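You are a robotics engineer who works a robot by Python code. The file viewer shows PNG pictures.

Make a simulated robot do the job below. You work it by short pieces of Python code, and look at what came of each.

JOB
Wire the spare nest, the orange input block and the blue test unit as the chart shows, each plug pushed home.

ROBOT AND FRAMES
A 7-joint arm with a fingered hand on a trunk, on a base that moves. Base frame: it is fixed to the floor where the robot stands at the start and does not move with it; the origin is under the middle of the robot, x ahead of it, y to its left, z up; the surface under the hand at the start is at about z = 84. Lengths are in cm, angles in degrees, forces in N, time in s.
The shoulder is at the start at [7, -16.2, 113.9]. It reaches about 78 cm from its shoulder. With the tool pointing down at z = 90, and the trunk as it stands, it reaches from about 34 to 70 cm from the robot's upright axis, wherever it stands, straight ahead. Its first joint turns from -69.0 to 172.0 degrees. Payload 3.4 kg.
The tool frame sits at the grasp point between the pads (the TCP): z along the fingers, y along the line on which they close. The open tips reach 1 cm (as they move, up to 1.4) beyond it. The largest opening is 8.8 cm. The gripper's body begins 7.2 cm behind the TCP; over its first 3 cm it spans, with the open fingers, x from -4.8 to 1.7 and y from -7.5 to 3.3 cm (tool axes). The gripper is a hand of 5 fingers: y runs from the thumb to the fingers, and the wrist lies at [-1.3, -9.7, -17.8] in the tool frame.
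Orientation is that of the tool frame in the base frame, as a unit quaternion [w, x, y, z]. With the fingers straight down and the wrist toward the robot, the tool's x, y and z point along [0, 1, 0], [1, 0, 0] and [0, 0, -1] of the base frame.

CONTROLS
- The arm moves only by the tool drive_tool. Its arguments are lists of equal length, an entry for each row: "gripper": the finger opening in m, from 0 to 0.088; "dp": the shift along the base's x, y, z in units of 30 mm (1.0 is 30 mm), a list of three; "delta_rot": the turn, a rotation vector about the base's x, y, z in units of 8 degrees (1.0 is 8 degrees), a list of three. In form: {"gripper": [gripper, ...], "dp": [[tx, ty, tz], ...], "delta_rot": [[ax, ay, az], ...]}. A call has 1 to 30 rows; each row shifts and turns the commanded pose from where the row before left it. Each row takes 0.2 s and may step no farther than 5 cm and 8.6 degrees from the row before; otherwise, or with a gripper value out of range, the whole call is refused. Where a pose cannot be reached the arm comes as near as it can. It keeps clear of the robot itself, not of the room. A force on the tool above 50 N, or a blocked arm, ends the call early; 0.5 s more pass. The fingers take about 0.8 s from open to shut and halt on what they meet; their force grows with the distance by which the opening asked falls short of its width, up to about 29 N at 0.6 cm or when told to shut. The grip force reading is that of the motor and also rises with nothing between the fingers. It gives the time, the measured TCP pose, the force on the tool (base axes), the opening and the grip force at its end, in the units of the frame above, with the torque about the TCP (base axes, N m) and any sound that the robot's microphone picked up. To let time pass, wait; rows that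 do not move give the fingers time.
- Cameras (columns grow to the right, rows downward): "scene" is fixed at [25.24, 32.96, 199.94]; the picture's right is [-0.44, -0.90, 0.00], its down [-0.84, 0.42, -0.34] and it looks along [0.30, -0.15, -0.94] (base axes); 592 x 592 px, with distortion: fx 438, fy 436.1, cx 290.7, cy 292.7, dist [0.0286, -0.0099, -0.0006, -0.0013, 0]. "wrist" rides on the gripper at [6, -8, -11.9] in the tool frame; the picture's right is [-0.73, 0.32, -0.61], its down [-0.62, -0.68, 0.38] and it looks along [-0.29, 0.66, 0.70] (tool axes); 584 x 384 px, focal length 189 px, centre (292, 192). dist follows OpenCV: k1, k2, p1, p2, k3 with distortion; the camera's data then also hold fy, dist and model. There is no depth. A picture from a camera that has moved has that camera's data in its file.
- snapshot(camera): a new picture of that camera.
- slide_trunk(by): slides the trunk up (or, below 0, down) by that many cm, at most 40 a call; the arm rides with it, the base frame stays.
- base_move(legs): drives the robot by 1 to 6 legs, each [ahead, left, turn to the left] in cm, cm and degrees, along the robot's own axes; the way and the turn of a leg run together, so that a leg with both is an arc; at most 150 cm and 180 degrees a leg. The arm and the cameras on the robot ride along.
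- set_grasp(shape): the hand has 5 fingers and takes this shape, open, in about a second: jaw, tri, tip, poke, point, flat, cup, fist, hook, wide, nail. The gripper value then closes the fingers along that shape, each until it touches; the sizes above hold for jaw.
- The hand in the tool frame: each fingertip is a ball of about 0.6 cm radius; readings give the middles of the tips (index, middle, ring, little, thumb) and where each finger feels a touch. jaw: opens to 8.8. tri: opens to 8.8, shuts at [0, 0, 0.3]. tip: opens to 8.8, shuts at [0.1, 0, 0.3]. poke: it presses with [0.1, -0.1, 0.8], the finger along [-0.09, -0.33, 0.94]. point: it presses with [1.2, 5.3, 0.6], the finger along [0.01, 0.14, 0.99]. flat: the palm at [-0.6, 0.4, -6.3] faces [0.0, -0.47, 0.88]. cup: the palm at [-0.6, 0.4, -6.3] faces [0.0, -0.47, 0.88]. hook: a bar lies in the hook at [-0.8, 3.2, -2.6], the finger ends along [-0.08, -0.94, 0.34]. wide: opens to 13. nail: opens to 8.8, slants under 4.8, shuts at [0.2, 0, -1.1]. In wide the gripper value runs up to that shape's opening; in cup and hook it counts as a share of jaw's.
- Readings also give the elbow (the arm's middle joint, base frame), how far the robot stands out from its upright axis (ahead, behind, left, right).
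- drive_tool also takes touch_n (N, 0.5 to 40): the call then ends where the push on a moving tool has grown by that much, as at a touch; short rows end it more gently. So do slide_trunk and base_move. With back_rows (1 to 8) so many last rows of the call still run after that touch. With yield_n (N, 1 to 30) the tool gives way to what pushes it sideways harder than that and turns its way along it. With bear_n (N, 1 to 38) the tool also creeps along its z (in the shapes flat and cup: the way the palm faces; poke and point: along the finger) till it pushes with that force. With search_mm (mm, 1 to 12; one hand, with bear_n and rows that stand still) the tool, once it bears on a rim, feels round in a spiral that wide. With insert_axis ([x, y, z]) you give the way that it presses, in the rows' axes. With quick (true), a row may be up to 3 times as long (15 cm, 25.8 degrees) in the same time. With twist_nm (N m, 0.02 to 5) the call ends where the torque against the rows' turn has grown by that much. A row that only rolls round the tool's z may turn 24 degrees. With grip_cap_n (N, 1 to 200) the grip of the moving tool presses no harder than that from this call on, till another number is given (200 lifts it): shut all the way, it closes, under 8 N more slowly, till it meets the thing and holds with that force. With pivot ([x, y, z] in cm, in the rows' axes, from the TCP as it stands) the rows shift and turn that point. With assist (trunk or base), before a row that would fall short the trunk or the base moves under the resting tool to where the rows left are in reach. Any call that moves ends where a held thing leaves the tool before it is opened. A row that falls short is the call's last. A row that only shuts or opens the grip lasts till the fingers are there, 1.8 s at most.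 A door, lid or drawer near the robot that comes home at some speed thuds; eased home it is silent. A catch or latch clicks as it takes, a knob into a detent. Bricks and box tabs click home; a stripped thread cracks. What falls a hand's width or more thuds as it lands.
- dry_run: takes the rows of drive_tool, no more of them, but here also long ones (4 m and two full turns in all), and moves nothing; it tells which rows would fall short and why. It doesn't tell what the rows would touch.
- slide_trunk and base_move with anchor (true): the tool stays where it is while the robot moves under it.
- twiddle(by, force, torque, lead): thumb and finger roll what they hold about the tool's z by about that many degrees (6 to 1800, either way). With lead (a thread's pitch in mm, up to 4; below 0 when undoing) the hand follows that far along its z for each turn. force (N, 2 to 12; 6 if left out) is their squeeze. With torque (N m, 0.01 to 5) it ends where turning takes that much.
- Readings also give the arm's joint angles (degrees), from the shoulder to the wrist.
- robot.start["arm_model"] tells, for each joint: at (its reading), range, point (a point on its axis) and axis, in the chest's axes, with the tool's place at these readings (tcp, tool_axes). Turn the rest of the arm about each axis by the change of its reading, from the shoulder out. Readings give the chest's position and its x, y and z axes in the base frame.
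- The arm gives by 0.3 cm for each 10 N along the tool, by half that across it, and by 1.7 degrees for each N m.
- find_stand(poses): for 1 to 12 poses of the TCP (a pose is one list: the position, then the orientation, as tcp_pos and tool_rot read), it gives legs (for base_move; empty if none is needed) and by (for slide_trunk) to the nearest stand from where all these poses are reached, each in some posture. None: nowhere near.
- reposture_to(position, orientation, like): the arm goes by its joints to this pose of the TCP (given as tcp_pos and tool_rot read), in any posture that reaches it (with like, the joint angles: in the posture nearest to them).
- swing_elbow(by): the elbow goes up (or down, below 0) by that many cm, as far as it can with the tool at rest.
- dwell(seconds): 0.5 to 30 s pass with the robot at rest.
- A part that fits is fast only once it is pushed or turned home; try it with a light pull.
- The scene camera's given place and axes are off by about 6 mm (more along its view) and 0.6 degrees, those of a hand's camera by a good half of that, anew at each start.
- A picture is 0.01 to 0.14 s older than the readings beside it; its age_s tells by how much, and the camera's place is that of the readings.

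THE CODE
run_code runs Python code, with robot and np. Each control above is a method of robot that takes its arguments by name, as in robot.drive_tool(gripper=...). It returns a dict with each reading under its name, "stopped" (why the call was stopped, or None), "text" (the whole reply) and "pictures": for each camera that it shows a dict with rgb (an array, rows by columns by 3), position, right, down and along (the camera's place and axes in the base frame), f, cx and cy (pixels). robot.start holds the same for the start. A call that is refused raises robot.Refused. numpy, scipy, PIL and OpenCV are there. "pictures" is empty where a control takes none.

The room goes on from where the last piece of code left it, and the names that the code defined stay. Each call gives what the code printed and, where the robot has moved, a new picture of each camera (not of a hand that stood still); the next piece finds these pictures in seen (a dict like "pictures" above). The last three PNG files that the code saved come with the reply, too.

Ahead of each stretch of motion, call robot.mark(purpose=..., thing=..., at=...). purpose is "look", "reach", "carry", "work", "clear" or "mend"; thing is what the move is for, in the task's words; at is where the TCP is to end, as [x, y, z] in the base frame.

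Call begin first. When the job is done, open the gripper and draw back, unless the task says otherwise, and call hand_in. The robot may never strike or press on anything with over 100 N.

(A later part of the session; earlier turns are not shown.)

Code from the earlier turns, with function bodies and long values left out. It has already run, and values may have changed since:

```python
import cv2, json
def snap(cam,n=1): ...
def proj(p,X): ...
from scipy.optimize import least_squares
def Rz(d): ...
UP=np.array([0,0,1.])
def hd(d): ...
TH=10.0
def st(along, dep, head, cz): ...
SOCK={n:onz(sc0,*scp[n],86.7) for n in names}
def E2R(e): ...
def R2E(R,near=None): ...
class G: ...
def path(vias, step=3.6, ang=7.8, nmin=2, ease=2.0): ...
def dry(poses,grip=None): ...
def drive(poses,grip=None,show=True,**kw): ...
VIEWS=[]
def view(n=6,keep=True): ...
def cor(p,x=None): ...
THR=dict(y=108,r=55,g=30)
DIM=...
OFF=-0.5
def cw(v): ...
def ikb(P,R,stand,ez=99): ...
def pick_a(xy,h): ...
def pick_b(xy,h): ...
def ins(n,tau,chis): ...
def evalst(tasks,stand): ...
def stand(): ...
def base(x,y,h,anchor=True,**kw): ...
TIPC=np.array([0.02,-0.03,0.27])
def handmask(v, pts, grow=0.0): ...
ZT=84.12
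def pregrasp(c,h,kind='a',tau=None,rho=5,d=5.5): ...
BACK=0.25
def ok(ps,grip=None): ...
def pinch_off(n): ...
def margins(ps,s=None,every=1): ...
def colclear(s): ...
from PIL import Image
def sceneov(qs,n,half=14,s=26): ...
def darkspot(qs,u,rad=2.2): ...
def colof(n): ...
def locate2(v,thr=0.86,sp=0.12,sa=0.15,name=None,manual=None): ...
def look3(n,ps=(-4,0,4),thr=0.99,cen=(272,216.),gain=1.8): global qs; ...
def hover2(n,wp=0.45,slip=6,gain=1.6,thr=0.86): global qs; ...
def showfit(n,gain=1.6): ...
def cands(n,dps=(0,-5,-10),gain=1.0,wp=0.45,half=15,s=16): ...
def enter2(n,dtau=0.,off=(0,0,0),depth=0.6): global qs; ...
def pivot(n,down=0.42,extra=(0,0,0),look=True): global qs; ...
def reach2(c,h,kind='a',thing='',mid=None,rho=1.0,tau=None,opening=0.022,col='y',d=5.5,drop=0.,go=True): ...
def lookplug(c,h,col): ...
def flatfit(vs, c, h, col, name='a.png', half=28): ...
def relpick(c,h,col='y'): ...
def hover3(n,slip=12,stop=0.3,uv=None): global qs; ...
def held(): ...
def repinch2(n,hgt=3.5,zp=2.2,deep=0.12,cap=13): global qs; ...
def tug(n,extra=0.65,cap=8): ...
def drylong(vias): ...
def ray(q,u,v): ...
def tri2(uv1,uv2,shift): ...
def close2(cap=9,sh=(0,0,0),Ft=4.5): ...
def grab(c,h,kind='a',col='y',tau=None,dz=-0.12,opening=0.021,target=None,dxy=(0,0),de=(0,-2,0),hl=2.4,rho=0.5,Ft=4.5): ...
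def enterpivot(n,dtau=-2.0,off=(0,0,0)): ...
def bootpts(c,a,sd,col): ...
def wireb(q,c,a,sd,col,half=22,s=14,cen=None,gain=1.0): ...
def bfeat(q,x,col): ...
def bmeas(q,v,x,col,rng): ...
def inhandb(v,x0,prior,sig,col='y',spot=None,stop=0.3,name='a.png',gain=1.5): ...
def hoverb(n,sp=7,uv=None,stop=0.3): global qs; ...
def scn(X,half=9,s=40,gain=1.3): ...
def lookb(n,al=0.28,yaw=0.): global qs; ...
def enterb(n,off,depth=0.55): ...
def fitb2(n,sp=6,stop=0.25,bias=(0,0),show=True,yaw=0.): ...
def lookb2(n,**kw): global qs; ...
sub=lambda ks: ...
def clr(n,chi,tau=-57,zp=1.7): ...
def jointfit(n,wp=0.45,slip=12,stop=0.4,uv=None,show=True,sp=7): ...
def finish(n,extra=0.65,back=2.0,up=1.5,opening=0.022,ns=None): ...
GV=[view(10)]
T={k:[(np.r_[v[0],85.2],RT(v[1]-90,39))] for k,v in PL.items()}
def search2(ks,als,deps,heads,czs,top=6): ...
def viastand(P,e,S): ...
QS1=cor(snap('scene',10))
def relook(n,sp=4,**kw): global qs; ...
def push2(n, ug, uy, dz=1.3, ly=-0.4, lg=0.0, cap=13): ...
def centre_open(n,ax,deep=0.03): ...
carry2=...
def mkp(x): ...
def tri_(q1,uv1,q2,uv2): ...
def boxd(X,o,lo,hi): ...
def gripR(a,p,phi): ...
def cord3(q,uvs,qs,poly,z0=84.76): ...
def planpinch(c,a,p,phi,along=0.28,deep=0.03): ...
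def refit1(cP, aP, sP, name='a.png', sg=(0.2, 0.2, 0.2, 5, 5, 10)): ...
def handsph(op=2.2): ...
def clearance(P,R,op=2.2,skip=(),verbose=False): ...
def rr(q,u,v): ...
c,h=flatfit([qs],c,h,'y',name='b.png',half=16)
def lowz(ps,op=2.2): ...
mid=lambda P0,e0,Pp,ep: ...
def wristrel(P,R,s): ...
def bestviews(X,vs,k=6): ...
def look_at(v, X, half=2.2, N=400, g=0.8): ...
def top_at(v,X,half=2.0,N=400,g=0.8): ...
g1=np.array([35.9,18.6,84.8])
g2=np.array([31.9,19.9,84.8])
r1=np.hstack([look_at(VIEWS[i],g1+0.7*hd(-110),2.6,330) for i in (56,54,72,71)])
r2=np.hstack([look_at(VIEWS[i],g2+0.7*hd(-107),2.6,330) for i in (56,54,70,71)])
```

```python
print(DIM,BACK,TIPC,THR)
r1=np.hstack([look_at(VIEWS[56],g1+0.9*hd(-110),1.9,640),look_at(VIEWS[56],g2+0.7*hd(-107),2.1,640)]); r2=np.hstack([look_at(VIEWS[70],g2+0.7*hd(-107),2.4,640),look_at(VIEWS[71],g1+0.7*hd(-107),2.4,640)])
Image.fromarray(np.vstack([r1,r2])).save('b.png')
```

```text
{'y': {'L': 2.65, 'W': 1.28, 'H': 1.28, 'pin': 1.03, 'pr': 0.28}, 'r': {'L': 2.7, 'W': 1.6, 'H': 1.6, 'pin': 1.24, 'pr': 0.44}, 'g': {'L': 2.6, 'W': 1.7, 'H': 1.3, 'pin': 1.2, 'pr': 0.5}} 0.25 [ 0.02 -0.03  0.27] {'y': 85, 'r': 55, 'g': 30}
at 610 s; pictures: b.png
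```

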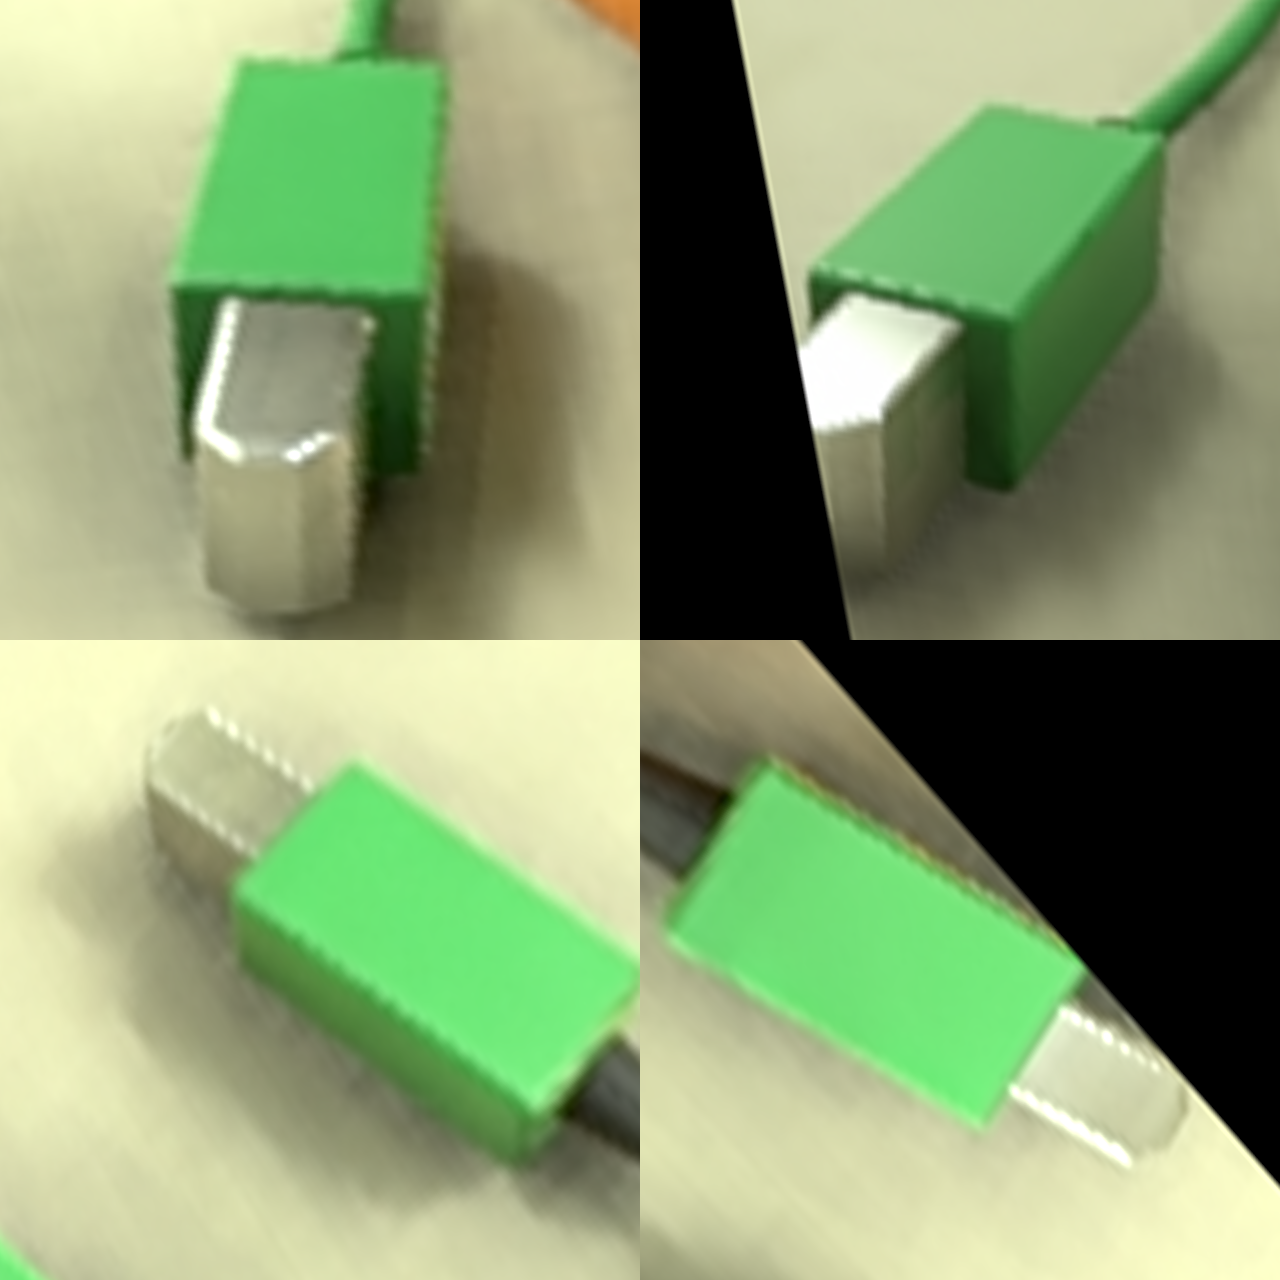

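```python
def la_px(v,X,half,N,Y):
    q=cw(v); C=np.array(q['position']); d=X-C; D_=np.linalg.norm(d); d/=D_
    rt=np.cross(d,UP)
    if np.linalg.norm(rt)<0.35: rt=-hd(TH+90); rt=rt-(rt@d)*d
    rt/=np.linalg.norm(rt); dn=np.cross(d,rt); Z=np.atleast_2d(Y)-C; k=D_/(Z@d)
    return np.c_[(Z@rt)*k,(Z@dn)*k]/(2*half)*(N-1)+(N-1)/2
# model points: (kind, side sign [+1 = left of the heading], up sign)
def gpt(p,pose,k,s,u):
    L,W,H,pw,ph,pin,cl,cw_,ch=p; x,y,hh=pose; a=hd(hh); sd=hd(hh+90); c=np.array([x,y,ZT+H/2])
    return c+{'rear':-a*L/2+s*sd*W/2+u*UP*H/2,'front':a*L/2+s*sd*W/2+u*UP*H/2,'root':a*L/2+s*sd*pw/2+u*UP*ph/2,'sh':a*(L/2+pin-cl)+s*sd*pw/2+u*UP*ph/2,'tip':a*(L/2+pin)+s*sd*(pw/2-cw_)+u*UP*(ph/2-ch)}[k]
obs=[(56,g1+0.9*hd(-110),1.9,(0,0),[('rear',-1,1,238,60),('rear',1,1,445,65),('front',1,1,428,290),('front',-1,1,172,285),('front',1,-1,420,472),('root',-1,1,222,300),('root',1,1,378,305),('sh',-1,1,195,425),('sh',1,1,358,435),('tip',-1,1,240,460),('tip',1,1,300,462),('tip',-1,-1,245,608),('tip',1,-1,302,610),('sh',-1,-1,205,585),('sh',1,-1,352,590)]),
 (56,g2+0.7*hd(-107),2.1,(640,0),[('rear',-1,1,990,104),('rear',1,1,1167,133),('front',1,1,1017,318),('front',-1,1,810,270),('front',1,-1,1012,492),('rear',1,-1,1158,295),('root',-1,1,850,293),('root',1,1,962,320),('sh',1,1,885,415),('sh',1,-1,882,570)]),
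 (70,g2+0.7*hd(-107),2.4,(0,640),[('front',-1,1,355,760),('rear',1,1,533,1115),('front',1,1,236,895),('front',1,-1,240,958),('rear',1,-1,520,1168),('sh',-1,1,208,705),('sh',1,1,147,785)]),
 (71,g1+0.7*hd(-107),2.4,(640,640),[('rear',1,1,768,758),('front',1,1,1085,968),('front',-1,1,982,1130),('rear',-1,1,665,932),('root',1,1,1062,1005),('root',-1,1,1008,1085),('sh',-1,1,1130,1165),('tip',1,1,1187,1105),('tip',-1,1,1170,1140)])]
def res(x):
    o=[]
    for j,(i,X,half,off,pts) in enumerate(obs):
        Y=np.array([gpt(x[:9],x[9+3*j:12+3*j],*p[:3]) for p in pts]); o.append((la_px(VIEWS[i],X,half,640,Y)+off-np.array([p[3:] for p in pts])).ravel())
    return np.concatenate(o)
x0=np.r_[2.6,1.6,1.3,.85,1.15,1.3,.2,.2,.05,35.9,18.6,-110,31.9,19.9,-107,31.9,19.9,-107,35.9,18.6,-110]
o=least_squares(res,x0,loss='soft_l1',f_scale=5); print(dict(zip('L W H pw ph pin cl cw ch'.split(),o.x[:9].round(2))),o.x[9:].round(1),np.abs(o.fun).mean(),np.abs(o.fun).max())
```

```text
{'L': np.float64(2.72), 'W': np.float64(1.41), 'H': np.float64(1.27), 'pw': np.float64(0.81), 'ph': np.float64(1.11), 'pin': np.float64(1.31), 'cl': np.float64(0.19), 'cw': np.float64(0.25), 'ch': np.float64(0.04)} [  35.8   18.5 -110.9   31.9   19.9 -106.4   31.4   20.1 -107.7   35.7   18.6 -111.2] 2.422516866517168 10.43105206734458
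at 610 s; pictures: none, as the robot has not moved
```

```python
DIM['g']=dict(L=2.72,W=1.41,H=1.27,pin=1.31,pr=0.4,pw=0.8,ph=1.15)
T['G1a']=pick_a((35.7,18.6),-111); T['G2a']=pick_a((31.5,20.1),-107.5); T['G1b']=pick_b((35.7,18.6),-111); T['G2b']=pick_b((31.5,20.1),-107.5)
for s_ in('OB','BB'):
    T[s_+'A']=ins(s_,-56,[10]); T[s_+'B']=ins(s_,-56,[190]); T[s_+'C']=ins(s_,40,[10]); T[s_+'D']=ins(s_,40,[190])
ks=['G1a','G2a','G1b','G2b']+[s_+o for o in 'ABCD' for s_ in('OB','BB')]
import time; t0=time.time(); TAB=[]
for hh in range(-80,121,20):
    for al in range(-50,51,10):
        for dep in (4,12,20,30):
            cc,l=colclear(st(al,dep,hh,0))
            if cc<3.5 or l<4: continue
            for cz in (128,137):
                s=st(al,dep,hh,cz); TAB.append([al,dep,hh,cz]+[ikb(*T[k][0],s)[0] for k in ks])
TAB=np.array(TAB); print(time.time()-t0,len(TAB))
for j,k in enumerate(ks):
    i=np.argsort(-TAB[:,4+j])[:3]; print(k,[tuple(int(t) for t in np.r_[TAB[a,4+j],TAB[a,:4]]) for a in i])
for combo in (['G1a','G2a','OBA','BBA'],['G1a','G2a','OBB','BBB'],['G1b','G2b','OBC','BBC'],['G1b','G2b','OBD','BBD'],['OBA','BBA'],['OBB','BBB'],['OBC','BBC'],['G1a','BBB'],['G1a','BBA'],['G1b','BBC']):
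    m=TAB[:,[4+ks.index(k) for k in combo]].min(1); i=np.argsort(-m)[:3]; print(combo,[tuple(int(t) for t in np.r_[m[a],TAB[a,:4]]) for a in i])
```

```text
15.752296209335327 580
G1a [(28, 30, 12, 60, 137), (25, 30, 4, 40, 137), (25, 20, 12, 60, 137)]
G2a [(30, 30, 12, 60, 137), (28, 20, 12, 60, 137), (27, 30, 20, 80, 128)]
G1b [(44, 30, 30, 120, 137), (41, 20, 30, 120, 128), (41, 40, 30, 100, 137)]
G2b [(36, 20, 30, 120, 137), (33, 30, 30, 120, 137), (31, 20, 30, 120, 128)]
OBA [(51, 30, 4, -20, 137), (51, 30, 12, 0, 137), (50, 30, 30, 40, 128)]
BBA [(51, 50, 30, 20, 128), (49, 40, 20, 0, 137), (48, 40, 30, 20, 137)]
OBB [(19, -20, 4, 40, 137), (16, -10, 4, 40, 137), (16, -10, 4, 20, 128)]
BBB [(36, -40, 20, 100, 137), (33, -30, 12, 20, 128), (32, -30, 4, 0, 128)]
OBC [(62, -10, 20, 0, 137), (61, -10, 30, 0, 128), (60, -20, 30, 40, 137)]
BBC [(58, 10, 30, 0, 137), (54, 10, 20, -20, 137), (53, 10, 30, -20, 128)]
OBD [(33, 30, 4, 20, 128), (28, 20, 4, 40, 128), (27, 20, 12, 40, 128)]
BBD [(46, 30, 12, 60, 137), (42, 20, 20, 80, 137), (41, 10, 20, 80, 137)]
['G1a', 'G2a', 'OBA', 'BBA'] [(9, 30, 4, 0, 128), (9, 20, 12, 20, 128), (9, 30, 12, 20, 137)]
['G1a', 'G2a', 'OBB', 'BBB'] [(-1, 0, 4, 40, 128), (-2, 0, 12, 60, 137), (-3, -10, 12, 60, 128)]
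['G1b', 'G2b', 'OBC', 'BBC'] [(-1, 0, 20, 80, 137), (-3, 10, 20, 60, 137), (-4, -10, 20, 100, 137)]
['G1b', 'G2b', 'OBD', 'BBD'] [(10, 0, 20, 120, 128), (10, -10, 20, 120, 137), (6, 0, 20, 100, 137)]
['OBA', 'BBA'] [(42, 30, 12, -20, 137), (38, 30, 20, 0, 137), (36, 30, 4, -20, 137)]
['OBB', 'BBB'] [(19, -20, 4, 40, 137), (16, -10, 4, 40, 137), (15, -40, 20, 80, 137)]
['OBC', 'BBC'] [(44, -20, 30, 20, 137), (42, -10, 20, -20, 137), (41, -20, 30, 0, 137)]
['G1a', 'BBB'] [(18, 10, 4, 40, 137), (13, 0, 12, 60, 137), (12, 10, 12, 40, 137)]
['G1a', 'BBA'] [(14, 40, 20, 60, 137), (13, 40, 20, 80, 137), (10, 20, 20, 120, 128)]
['G1b', 'BBC'] [(5, 10, 30, 80, 137), (2, 10, 30, 100, 137), (1, 20, 30, 60, 137)]
at 610 s; pictures: none, as the robot has not moved
```

```python
ks=['L1b','I2','G1a','G2a','BBB','OBB']
t0=time.time(); TAB2=[]
for hh in range(10,101,10):
    for al in range(-35,21,5):
        for dep in (4,7,11,16):
            cc,l=colclear(st(al,dep,hh,0))
            if cc<3.5 or l<4: continue
            for cz in (124,130,136,142):
                s=st(al,dep,hh,cz); TAB2.append([al,dep,hh,cz]+[ikb(*T[k][0],s)[0] for k in ks])
TAB2=np.array(TAB2); print(time.time()-t0,len(TAB2))
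for combo in (['OBB'],['BBB'],['OBB','BBB'],['G1a','BBB'],['G2a','BBB'],['G2a','OBB'],['L1b','I2','G1a','BBB'],['L1b','I2','G1a']):
    m=TAB2[:,[4+ks.index(k) for k in combo]].min(1); i=np.argsort(-m)[:5]; print(combo,[tuple(int(t) for t in np.r_[m[a],TAB2[a,:4]]) for a in i])
for k,s in (('BBB',st(10,4,40,137)),('G1a',st(10,4,40,137)),('OBB',st(-20,4,40,137)),('BBB',st(-20,4,40,137)),('BBA',st(30,12,-10,137)),('OBA',st(30,12,-10,137))):
    m,q_,E_=ikb(*T[k][0],s); print(k,np.round(s),round(m),q_.round(),E_.round())
print([j['range'] for j in robot.start['arm_model']['joints']] if 'joints' in robot.start['arm_model'] else robot.start['arm_model'])
```

```text
21.09836459159851 1136
['OBB'] [(22, -35, 7, 30, 124), (22, -35, 7, 40, 124), (21, -20, 4, 40, 142), (21, -15, 4, 40, 136), (21, -35, 7, 50, 124)]
['BBB'] [(40, -35, 16, 90, 136), (39, -30, 16, 90, 136), (39, -35, 7, 20, 130), (38, -35, 16, 30, 124), (38, -35, 16, 90, 142)]
['OBB', 'BBB'] [(22, -35, 7, 30, 124), (20, -35, 7, 20, 124), (20, -35, 7, 40, 124), (19, -30, 4, 20, 124), (19, -20, 7, 50, 142)]
['G1a', 'BBB'] [(19, 5, 4, 40, 136), (18, 10, 4, 30, 136), (18, 10, 4, 40, 142), (17, 10, 7, 30, 130), (17, 10, 7, 40, 136)]
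['G2a', 'BBB'] [(17, 10, 7, 40, 136), (17, 10, 4, 40, 142), (16, 5, 11, 60, 136), (16, 10, 7, 30, 130), (16, -5, 16, 80, 130)]
['G2a', 'OBB'] [(7, -10, 11, 60, 124), (3, -5, 7, 50, 124), (1, 0, 7, 50, 124), (1, 0, 4, 40, 124), (1, -10, 16, 60, 124)]
['L1b', 'I2', 'G1a', 'BBB'] [(19, 5, 4, 40, 136), (18, 10, 4, 30, 136), (18, 10, 4, 40, 142), (17, 10, 7, 40, 136), (17, 5, 7, 40, 136)]
['L1b', 'I2', 'G1a'] [(26, 20, 7, 50, 136), (25, 20, 11, 60, 142), (25, 15, 11, 60, 136), (25, 20, 7, 50, 142), (25, 15, 7, 50, 136)]
BBB [ 18.   9.  40. 137.] 18 [-48.  68. -35.  86. 145. -58. 123.] [ 45. -25. 127.]
G1a [ 18.   9.  40. 137.] 23 [  54.   16. -124.   71.  129.  -58.  -72.] [ 56.  12. 118.]
OBB [ 23. -20.  40. 137.] 19 [ 14.  66. -77.  90. 145. -51. 153.] [ 59. -46. 122.]
BBB [ 23. -20.  40. 137.] 20 [  42.   44. -127.  109. -144.  -11.   94.] [ 63. -34. 118.]
BBA [  6.  27. -10. 137.] 39 [-26.  22.  -8. 105. -50. -40.  14.] [ -1.   1. 110.]
OBA [  6.  27. -10. 137.] 50 [  9.  28. -17.  69. -36. -31.  11.] [ 15.  -4. 110.]
{'at': [130.33, 56.61, -103.22, 128.91, 84.82, -80.82, 72.51], 'range': [[-66.0, 170.0], [-23.0, 147.0], [-147.0, 147.0], [2.0, 144.0], [-164.0, 164.0], [-81.0, 81.0], [-172.0, 172.0]], 'point': [[6.95, -9.31, 0.02], [6.95, -15.96, 0.03], [10.84, -23.7, 3.35], [22.09, -40.21, 12.09], [27.19, -33.24, 13.92], [33.11, -16.53, 14.78], [36.43, -16.54, 10.39]], 'axis': [[0.0, -1.0, 0.0018], [0.6475, -0.0014, -0.762], [0.4193, -0.8343, 0.3578], [-0.4849, 0.1274, 0.8653], [0.3339, 0.9414, 0.0485], [0.7612, -0.2996, 0.5751], [0.602, -0.003, -0.7985]], 'slides': [False, False, False, False, False, False, False], 'tcp': [42.81, -15.33, -3.01], 'tool_axes': [[0.001, 1.0, -0.0029], [1.0, -0.001, 0.0003], [0.0003, -0.0029, -1.0]]}
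at 610 s; pictures: none, as the robot has not moved
```

```python
def viaps(ps,S):
    s=stand(); dh=s[2]-S[2]; return [(Rz(dh)@(np.asarray(P)-[S[0],S[1],S[3]])+[s[0],s[1],s[3]],Rz(dh)@R) for P,R in ps]
Pp,ep=pregrasp(c,h,'a',40,1.0,5.5); Pg=Pp+5.5*E2R(ep)[:,2]
for S_ in ((20,11,50),(20,14,50),(22,14,55),(25,14,50),(18,12,45),(15,11,45),(20,16,55)):
    S=st(*S_,136.3); ev=evalst(sub(['L1b','I2','G1a']),S)
    a=viastand(Pp,ep,S); b=viastand(Pg,ep,S); e0=G.e; P0=G.P
    ps=path([(P0+[0,-0.4,5.5],e0),(np.array([55,15,101.5]),e0+(a[1]-e0)*[.15,.4,.4]),(np.array([47,28,98.]),e0+(a[1]-e0)*[.55,.85,.85]),a,b])
    o=dry(ps,0.022); print(S_,np.round(S[:2],1),np.round(colclear(S)),{k:int(v) for k,v in ev.items()},wristrel(*T['L1b'][0],S),o['text'].split('\nfingertips')[0][:150])
```

```text
(20, 11, 50) [ 9.2 17.8] [ 8. 21.] {'L1b': 43, 'I2': 29, 'G1a': 21} [ 20.2 -14.  -38.7] would fall short: row 21 (row 21: the arm would meet the robot's body; short by 1.0 cm and 3.0 degrees; another posture of the arm reaches the last po
(20, 14, 50) [ 6.2 17.3] [11. 22.] {'L1b': 45, 'I2': 32, 'G1a': 19} [ 22.5 -15.9 -38.7] every row is in reach
(22, 14, 55) [ 5.9 19.2] [10. 20.] {'L1b': 43, 'I2': 24, 'G1a': 21} [ 19.6 -19.2 -38.7] every row is in reach
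(25, 14, 50) [ 5.4 22.2] [11. 17.] {'L1b': 43, 'I2': 27, 'G1a': 19} [ 19.3 -19.7 -38.7] every row is in reach
(18, 12, 45) [ 8.6 15.6] [10. 23.] {'L1b': 47, 'I2': 33, 'G1a': 19} [ 23.3 -11.1 -38.7] would fall short: row 21, 22, 23 (row 21: the arm would meet the robot's body; short by 3.2 cm and 2.0 degrees; another posture of the arm reaches the
(15, 11, 45) [10.1 12.9] [ 9. 26.] {'L1b': 49, 'I2': 32, 'G1a': 19} [ 24.2  -8.1 -38.7] every row is in reach
(20, 16, 55) [ 4.3 16.9] [12. 23.] {'L1b': 46, 'I2': 29, 'G1a': 19} [ 22.4 -19.2 -38.7] every row is in reach
at 610 s; pictures: scene, wrist
```

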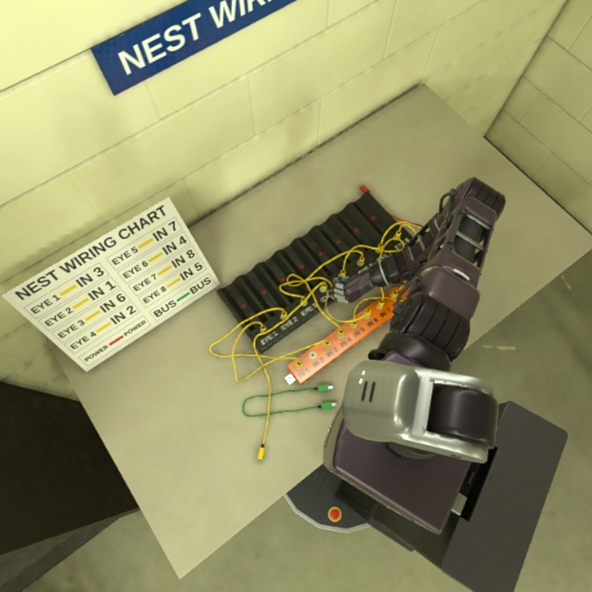

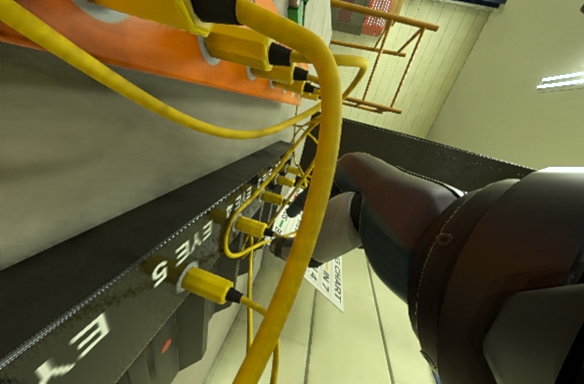

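```python
S1=st(22,15,55,136.3); print(S1,evalst(sub(['L1b','I2','G1a']),S1))
a=viastand(Pp,ep,S1); b=viastand(Pg,ep,S1); print(a)
P0=G.P.copy(); e0=G.e.copy(); M=(np.array([55.5,12.,100.5]),np.array([88.,-8,0]))
ps1=path([(P0+[0,-0.4,5.5],e0+[0,3,0]),M]); print(len(ps1),margins(ps1).round(),lowz(ps1).round())
keep=(G.P,G.R,G.e); G.P,G.R,G.e=M[0],E2R(M[1]),M[1]
ps2=path([((M[0]+a[0])/2+[0,0,2.5],(M[1]+a[1])/2+[-5,3,0]),a,b]); G.P,G.R,G.e=keep
print(len(ps2),margins(ps2).round()); ok(ps1+ps2,0.022)
```

```text
(np.float64(4.907623796144414), np.float64(19.061047901264622), 55, 136.3) {'L1b': np.float64(44.04293184508498), 'I2': np.float64(25.576341508845594), 'G1a': np.float64(20.253286824999684)}
(array([48.73, 23.58, 89.18]), array([31.12, 40.  ,  1.  ]))
11 [33. 35. 21. 20. 22. 18. 16. 14. 13. 13. 13.] [ 93.  95.  98.  99.  99.  99.  99. 100. 100. 100. 100.]
14 [13. 13. 13. 13. 14. 15. 17. 19. 22. 26. 31. 37. 41. 43.]
25 rows: every row is in reach
at 610 s; pictures: scene, wrist
```

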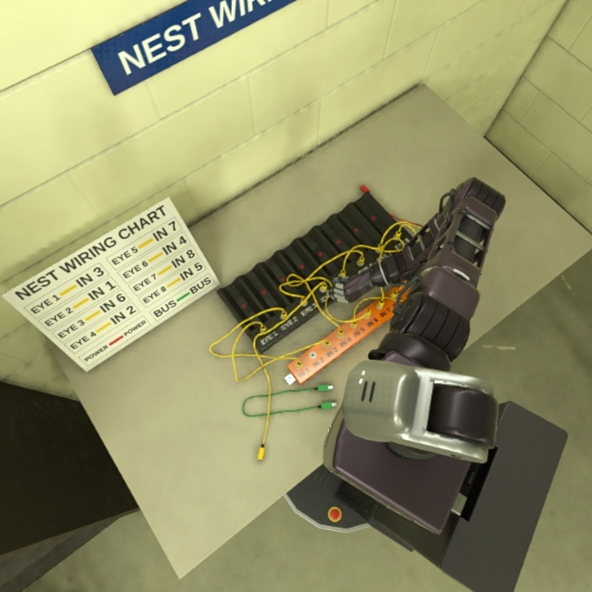

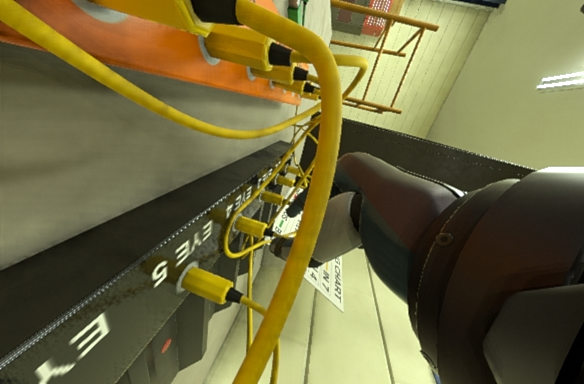

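```python
G.thing='yellow lead: plug for IN 2'; G.nospot=False
robot.mark(purpose='reach',thing=G.thing,at=[float(t) for t in c])
r=drive(ps1,0.022)
if not r['stopped']: r=base(*S1[:3],anchor=False)
w=view(3); qs=cor(snap('scene',6))
```

```text
t 612.5 P [ 55.67  11.92 100.58] e [87.96 -7.67 -0.37] dP [ 0.17 -0.08  0.08] F [0.0, -0.1, -0.3] open 2.25 0.0 q [-46  98  -6 131  17 -14  33] elb 137 cz 136.31 | joints allow a turn about the tool's z of: [60.0, -100.0]
t 614.8 P [ 42.45  29.53 100.53] e [110.35  -7.66  -0.49] dP [0. 0. 0.] F [-0.5, -0.1, -0.9] open 2.25 0.1 q [-46  98  -6 131  17 -14  33] elb 137 cz 136.3 | 
stand [  4.9  19.   55.2 136.3] [4.79, 18.93, 55.3] None
at 615 s; pictures: scene, wrist
```

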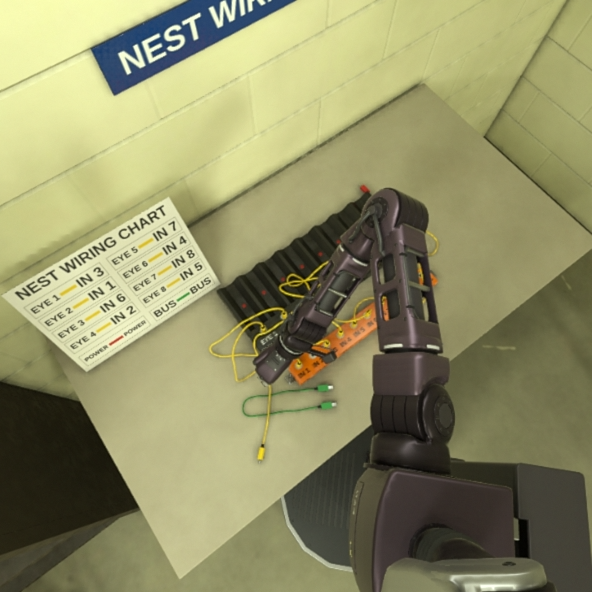

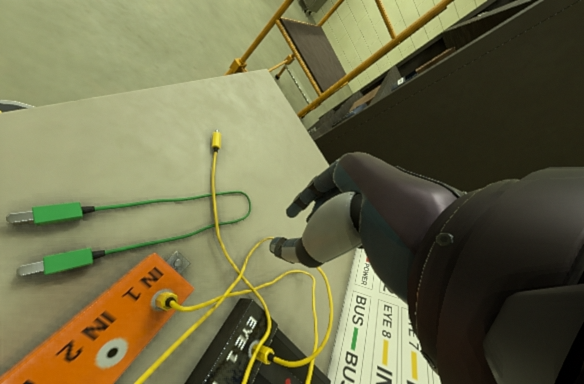

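```python
mid=lambda P0,e0,Pp,ep:[((P0+Pp)/2+[0,0,2.5],(e0+ep)/2+[-5,3,0])]
o=reach2(c,h,'a',G.thing,mid=mid,tau=40)
print(o)
```

```text
[31.67 37.43 89.17] [53.14 40.    1.  ] [13. 13. 15. 17. 23. 32.]
12 rows: every row is in reach
t 618.2 P [31.64 37.47 89.18] e [53.16 39.97  1.15] dP [-0.03  0.04  0.01] F [0.4, 0.0, -0.3] open 2.25 0.1 q [-26  36 -17 110  46 -25  26] elb 112 cz 136.2 | joints allow a turn about the tool's z of: [60.0, -10.0]
located by [] [] dx [0. 0. 0. 0. 0. 0.] true-cmd [-0.34 -0.12  0.04] true-read [-0.31 -0.17  0.02]
plug [28.19 39.86 84.76] heading 143.5 pitch -0.0 rms 0.15
flat plug [28.26 39.78 84.81] h 143.7 roll 15.1 cost 0.47
(array([28.26, 39.78, 84.76]), np.float64(143.7482047396371))
at 618 s; pictures: scene, wrist, a.png
```

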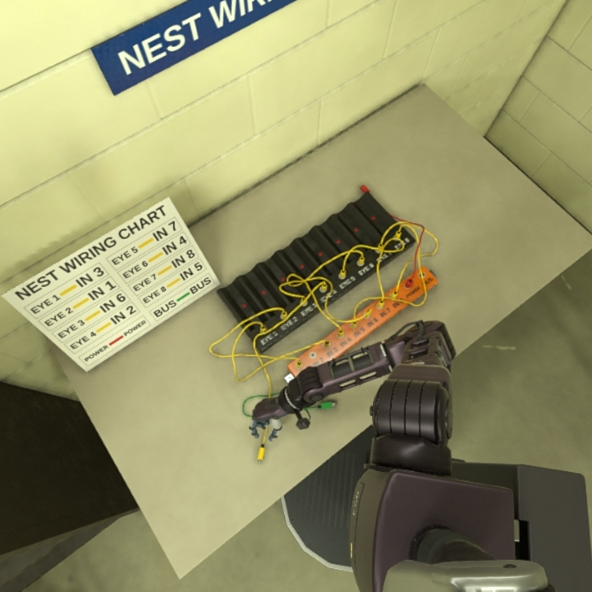

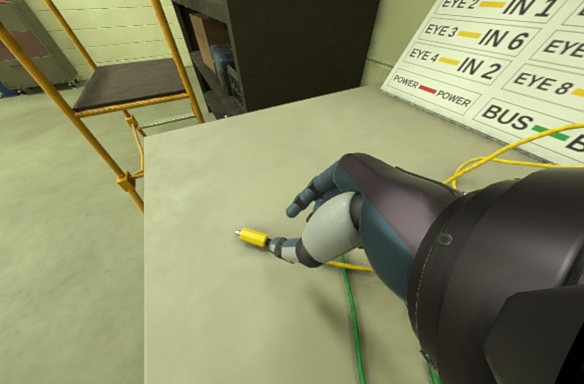

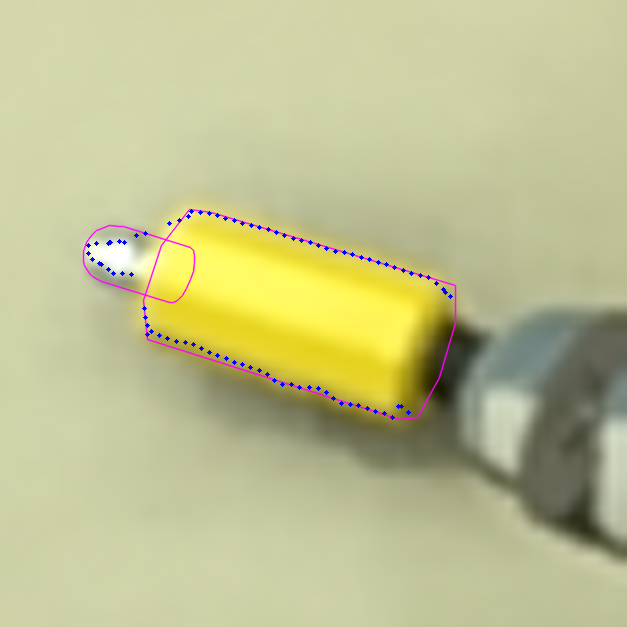

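```python
c,h=o; n='I2'
_,e_=pregrasp(c,h,'a',40,0.5); Pg=c+[0,0,-0.2]-BACK*hd(h)-E2R(e_)@TIPC
if ok(path([(Pg,e_)],step=1.2),0.021):
    print(grab(c,h,target=n,dxy=(0.3,-0.4),dz=-0.14,tau=40))
```

```text
7 rows: every row is in reach
target [28.63 39.54 84.81]
t 620.0 P [28.86 39.7  85.03] e [53.66 40.14  0.39] dP [-0.11  0.03  0.25] F [-0.6, 0.3, 3.4] open 2.15 0.1 q [-21  30 -24 101  45 -20  22] elb 110 cz 136.21 | touch: [[-0.41, 1.72, 0.84], -, -, -, [-0.4, -1.88, 0.88]] / joints allow a turn about the tool's z of: [30.0, -10.0]
 idx [-0.01  1.58  0.34] touch [-0.41  1.72  0.84] rel [-0.4   0.14  0.5 ] down 0.64; thumb [ 0.03 -1.76  0.23] touch [-0.4  -1.88  0.88] rel [-0.43 -0.12  0.65] down 0.77; []
located by [] [] dx [0. 0. 0. 0. 0. 0.] true-cmd [-0.11 -0.14  0.29] true-read [ 0.   -0.17  0.03]
flat plug [28.46 39.92 84.77] h 144.2 roll -1.6 cost 0.30
mid [28.65 39.57 84.85] plug rel: along 0.37 y 0.17 z -0.09
t 620.9 P [29.09 39.66 85.08] e [53.75 40.39  0.31] dP [ 0.03 -0.13  0.3 ] F [0.7, 0.5, 7.7] open 0.5 5.4 q [-21  30 -24 100  45 -20  22] elb 110 cz 136.21 | touch: [[-0.37, 1.06, 0.95], -, -, -, [-0.07, -0.99, 0.52]] / joints allow a turn about the tool's z of: [30.0, -10.0]
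 idx [-0.05  1.1   0.38] touch [-0.37  1.06  0.95] rel [-0.32 -0.04  0.57] down 0.64; thumb [ 0.1  -1.28  0.28] touch [-0.07 -0.99  0.52] rel [-0.17  0.29  0.24] down 0.29; []
in hand [ 0.31 -0.    0.04 40.68 -1.59  8.64] sd [0.97 0.76] cost 0.20 n 62 tip [ 2.02 -0.12  2.1 ]
t 622.9 P [29.29 39.33 87.18] e [53.87 37.97  0.24] dP [-0.07 -0.06  0.  ] F [0.4, 0.4, 0.0] open 1.07 4.1 q [-24  28 -19 108  39 -26  24] elb 110 cz 136.2 | touch: [[0.08, 0.58, 0.25], -, -, -, [0.12, -0.86, 0.29]] / joints allow a turn about the tool's z of: [30.0, -20.0]
 idx [0.16 1.03 0.32] touch [0.08 0.58 0.25] rel [-0.08 -0.45 -0.07] down -0.01; thumb [ 0.15 -1.15  0.19] touch [ 0.12 -0.86  0.29] rel [-0.03  0.29  0.1 ] down 0.10; []
in hand [ 0.23 -0.01  0.12 40.95 -0.84  6.79] sd [1.73 1.25] cost 0.15 n 59 tip [ 2.02 -0.07  2.04]
True
at 623 s; pictures: scene, wrist, a.png
```

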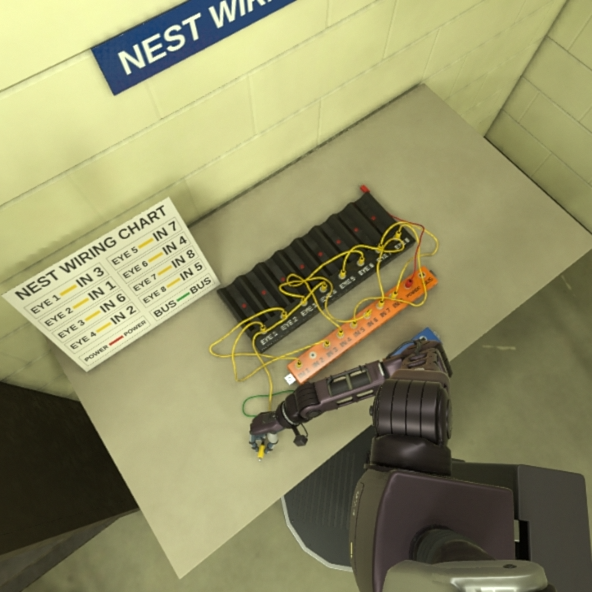

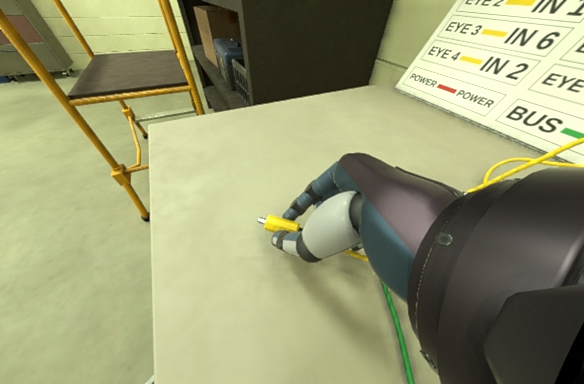

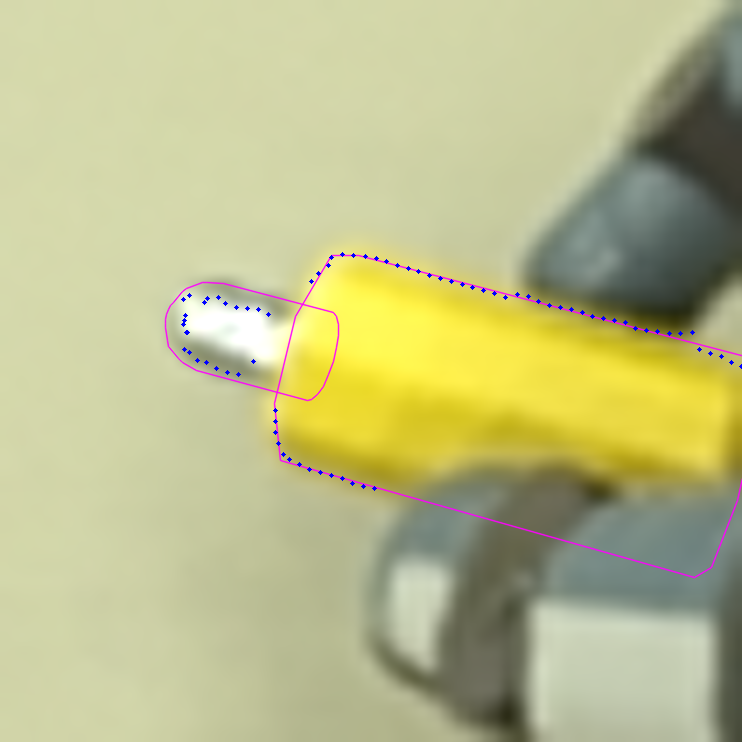

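```python
ps=carry2(n,105,1.1,6,lambda P0,e0,Ph,ei:[(np.array([32.,33,91.5]),e0+(ei-e0)*[.3,.28,.3]),(np.array([37.5,22.5,93]),e0+(ei-e0)*[.75,.75,.75])],last=(-2.4,0,1.1),step=2.5,ang=6.5)
print(margins(ps,every=2).round(),[clearance(P,R,1.3) for P,R in ps[-8:]],ps[-1][0],R2E(ps[-1][1]))
if ok(ps,0):
    robot.mark(purpose='carry',thing=G.thing,at=ps[-1][0].tolist())
    r=drive(ps,0.0); print(held())
    if held(): hover3(n,slip=6)
```

```text
[35. 26. 18. 13. 10.  9. 11. 17. 22. 23.] [5.46, 5.16, 4.49, 3.67, 3.25, 2.73, 2.02, 1.72] [44.08 17.29 91.15] [105.   -55.05  -0.84]
19 rows: every row is in reach
t 627.2 P [43.88 17.08 91.11] e [104.66 -55.34  -0.75] dP [-0.2  -0.21 -0.04] F [-0.7, -0.2, 0.4] open 1.08 4.3 q [-57  17  18 110 -43  14  -2] elb 118 cz 136.27 | touch: [[0.04, 0.6, 0.22], -, -, -, [0.14, -0.74, 0.21]] / joints allow a turn about the tool's z of: [20.0, -110.0]
True
located by ['I2'] ['I4', 'E3', 'E2', 'I1', 'I3'] dx [-0.03  0.04  0.01 -0.03 -0.01  0.01] true-cmd [-0.15 -0.29 -0.07] true-read [ 0.05 -0.08 -0.02]
in hand [ 0.26 -0.04  0.11 35.24 -2.37 -4.68] sd [2.06 1.26] cost 0.33 n 61 tip [ 2.23 -0.16  1.85]
in hand [ 0.26 -0.04  0.11 35.33 -2.37 -5.24] sd [2.04 1.27] cost 0.33 n 61 tip [ 2.22 -0.16  1.86]
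in hand [ 0.26 -0.04  0.11 35.32 -2.31 -4.65] sd [2.07 1.27] cost 0.33 n 61 tip [ 2.22 -0.16  1.86]
in hand [ 0.26 -0.04  0.11 35.5  -2.28 -4.6 ] sd [2.08 1.27] cost 0.33 n 61 tip [ 2.22 -0.16  1.86]
in hand [ 0.26 -0.04  0.11 35.57 -2.24 -4.63] sd [2.08 1.27] cost 0.33 n 61 tip [ 2.22 -0.16  1.87]
joint [ 0.28 -0.04  0.04 48.09  7.58  8.33] spot [317.19 351.44] res [ 0.6  -0.18] sd 2.5034119980494594
top seen-model px [ 0.62 -0.18]
tip-socket [0.32 0.24 1.06] lean [10.64 11.46] camera z 92.8
at 627 s; pictures: scene, wrist, a.png
```

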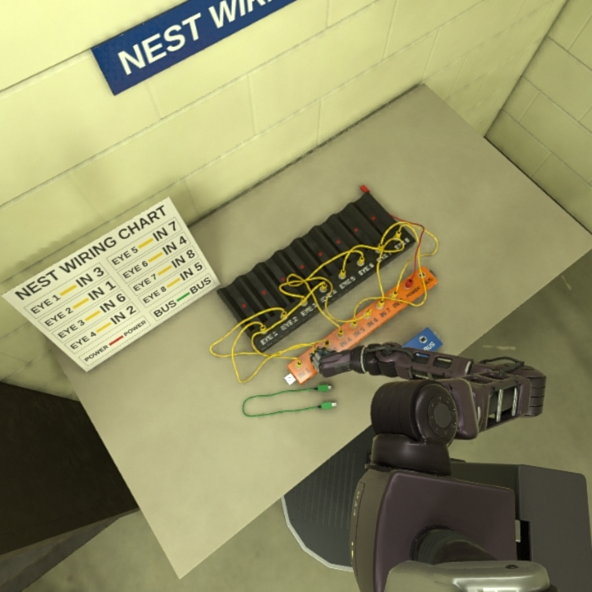

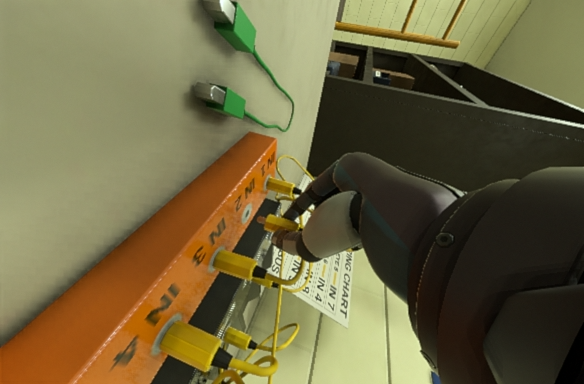

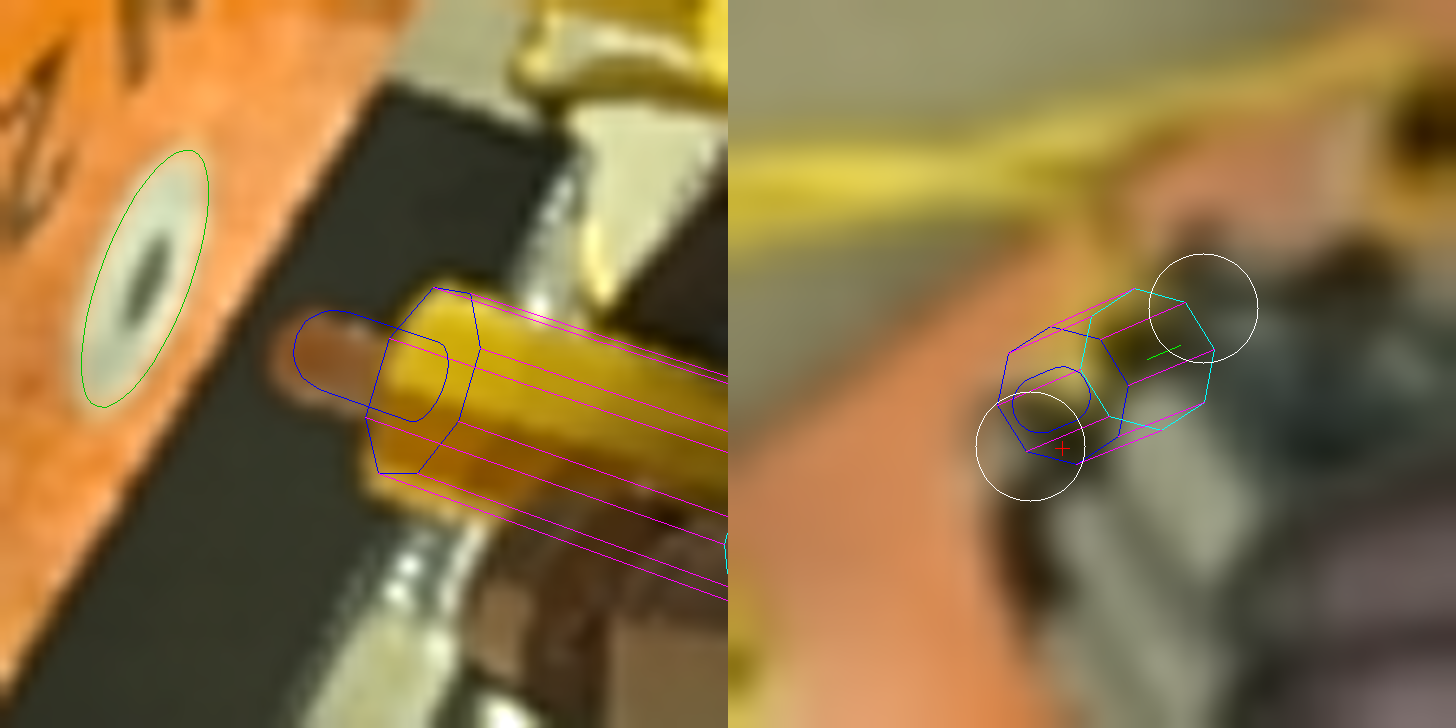

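```python
G.nospot=True
hover3(n,slip=-4)
cands(n,dps=(5,0,-5))
```

```text
located by ['I2'] ['I4', 'E3', 'E2', 'I1', 'I3'] dx [-0.03  0.04  0.01 -0.03 -0.01  0.01] true-cmd [-0.15 -0.29 -0.07] true-read [ 0.05 -0.08 -0.02]
in hand [ 0.27 -0.03  0.12 37.37 -1.27 -4.79] sd [2.13 1.35] cost 0.34 n 62 tip [ 2.17 -0.11  1.94]
in hand [ 0.27 -0.03  0.12 37.38 -1.26 -5.2 ] sd [2.13 1.35] cost 0.35 n 62 tip [ 2.17 -0.11  1.94]
in hand [ 0.27 -0.03  0.12 37.35 -1.27 -4.84] sd [2.13 1.35] cost 0.35 n 62 tip [ 2.17 -0.11  1.94]
in hand [ 0.27 -0.03  0.12 37.3  -1.32 -4.88] sd [2.13 1.34] cost 0.35 n 62 tip [ 2.17 -0.11  1.94]
in hand [ 0.27 -0.03  0.12 37.3  -1.33 -5.11] sd [2.14 1.35] cost 0.35 n 62 tip [ 2.17 -0.11  1.94]
joint [ 0.27 -0.02  0.12 37.89 -0.85 -1.  ] spot None res [0. 0.] sd 3.306371020915446
top seen-model px [2.11 0.24]
tip-socket [ 0.04 -0.21  0.98] lean [3.12 0.85] camera z 92.8
in hand [ 0.31 -0.03  0.12 42.85  2.35 -7.1 ] sd [0.3  0.47] cost 0.34 n 60 tip [2.03 0.06 2.16]
   tip [ 0.23 -0.02  0.98] lean [7.08 5.17] top [1.58 0.08]
in hand [ 0.28 -0.03  0.13 37.87 -0.81 -7.39] sd [0.3  0.47] cost 0.31 n 61 tip [ 2.15 -0.08  1.98]
   tip [ 0.05 -0.21  0.97] lean [3.09 0.87] top [2.14 0.28]
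in hand [ 0.26 -0.04  0.11 32.92 -3.55 -7.74] sd [0.3  0.43] cost 0.30 n 63 tip [ 2.28 -0.22  1.77]
   tip [-0.15 -0.41  0.98] lean [-1.01 -3.02] top [2.57 0.45]
at 627 s; pictures: a.png
```

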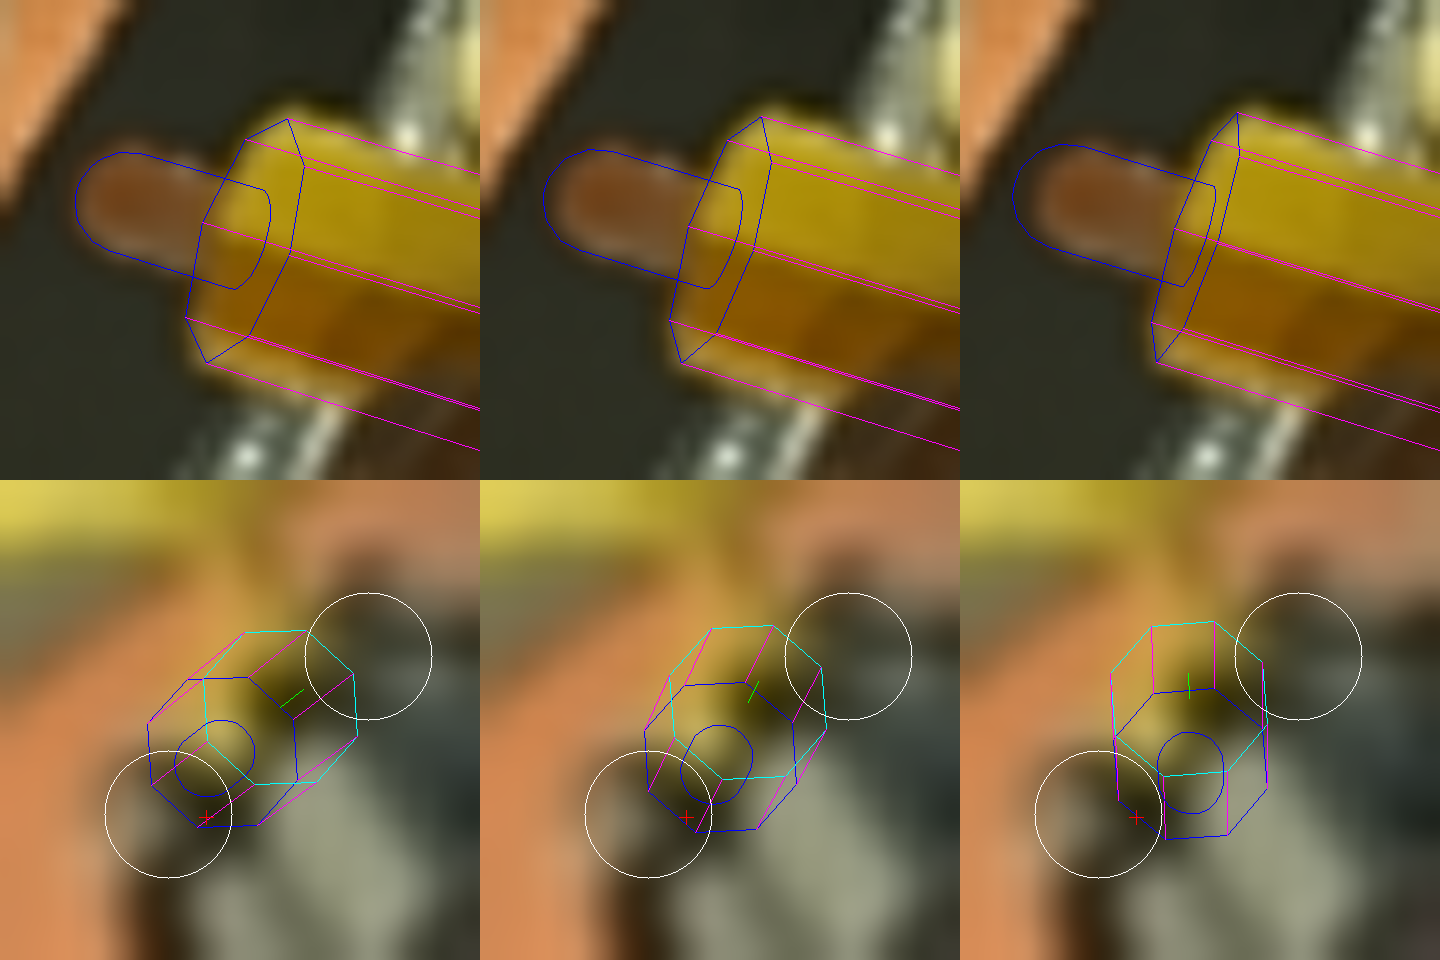

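```python
print(enterpivot(n,-2.0))
```

```text
t 630.0 P [43.85 17.33 89.87] e [104.73 -57.07  -0.89] dP [0. 0. 0.] F [-0.8, 0.5, -0.9] open 0.91 5.1 q [-54  13  19 106 -44  18  -6] elb 117 cz 136.27 | touch: [[0.08, 0.64, 0.32], -, -, -, [0.03, -0.79, 0.29]] / joints allow a turn about the tool's z of: [20.0, -110.0] / stopped in row 10: the force on the tool changed by as much as was asked; the commanded pose now lies on the row's line, as far along as the tool got
STOPPED: stopped in row 10: the force on the tool changed by as much as was asked; the commanded pose now lies on the row's line, as far along as the tool got
 idx [0.13 0.98 0.41] touch [0.08 0.64 0.32] rel [-0.05 -0.34 -0.09] down -0.09; thumb [ 0.15 -1.15  0.19] touch [ 0.03 -0.79  0.29] rel [-0.12  0.36  0.1 ] down -0.05; []
tip at [ 0.09  0.06 -0.25]
pinch-socket: g -0.19 y 0.03 z 2.35 force g -0.6 y 0.7 z -0.9
located by [] ['I4', 'E3', 'E2', 'I1', 'I3'] dx [-0.02  0.05 -0.03  0.04  0.01 -0.01] true-cmd [-0.05 -0.1  -0.15] true-read [-0.05 -0.1  -0.15]
joint [ 0.29 -0.03  0.11 37.31 -1.24 -3.54] spot None res [0. 0.] sd 3.2738744975767897
top seen-model px None
tip-socket [ 0.01  0.01 -0.41] lean [4.2  0.83] camera z 91.1
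axis at pinch [-0.18 -0.03  2.22]
t 631.4 P [43.89 17.44 89.58] e [104.79 -57.08  -0.99] dP [-0.14  0.08  0.13] F [-0.9, 0.7, 5.3] open 0.92 9.9 q [-53  13  20 105 -44  19  -6] elb 117 cz 136.16 | touch: [[0.04, 0.6, 0.29], -, -, -, [0.08, -0.72, 0.14]] / joints allow a turn about the tool's z of: [20.0, -110.0]
 idx [0.04 0.91 0.21] touch [0.04 0.6  0.29] rel [ 0.   -0.31  0.08] down 0.05; thumb [-0.04 -1.03  0.22] touch [ 0.08 -0.72  0.14] rel [ 0.12  0.31 -0.08] down 0.05; []
located by [] ['E3', 'I1'] dx [-0.04  0.06 -0.14 -0.09 -0.04  0.01] true-cmd [-0.17 -0.02 -0.04] true-read [-0.03 -0.1  -0.17]
pinch-socket: g -0.20 y 0.15 z 2.07 force g -0.7 y 0.9 z 5.3
joint [ 0.28 -0.03  0.1  32.75 -2.16 -5.71] spot None res [0. 0.] sd 3.22276052011944
top seen-model px [1.77 0.54]
tip-socket [-0.13  0.05 -0.56] lean [-0.02 -1.1 ] camera z 90.7
True
at 631 s; pictures: scene, wrist, a.png
```

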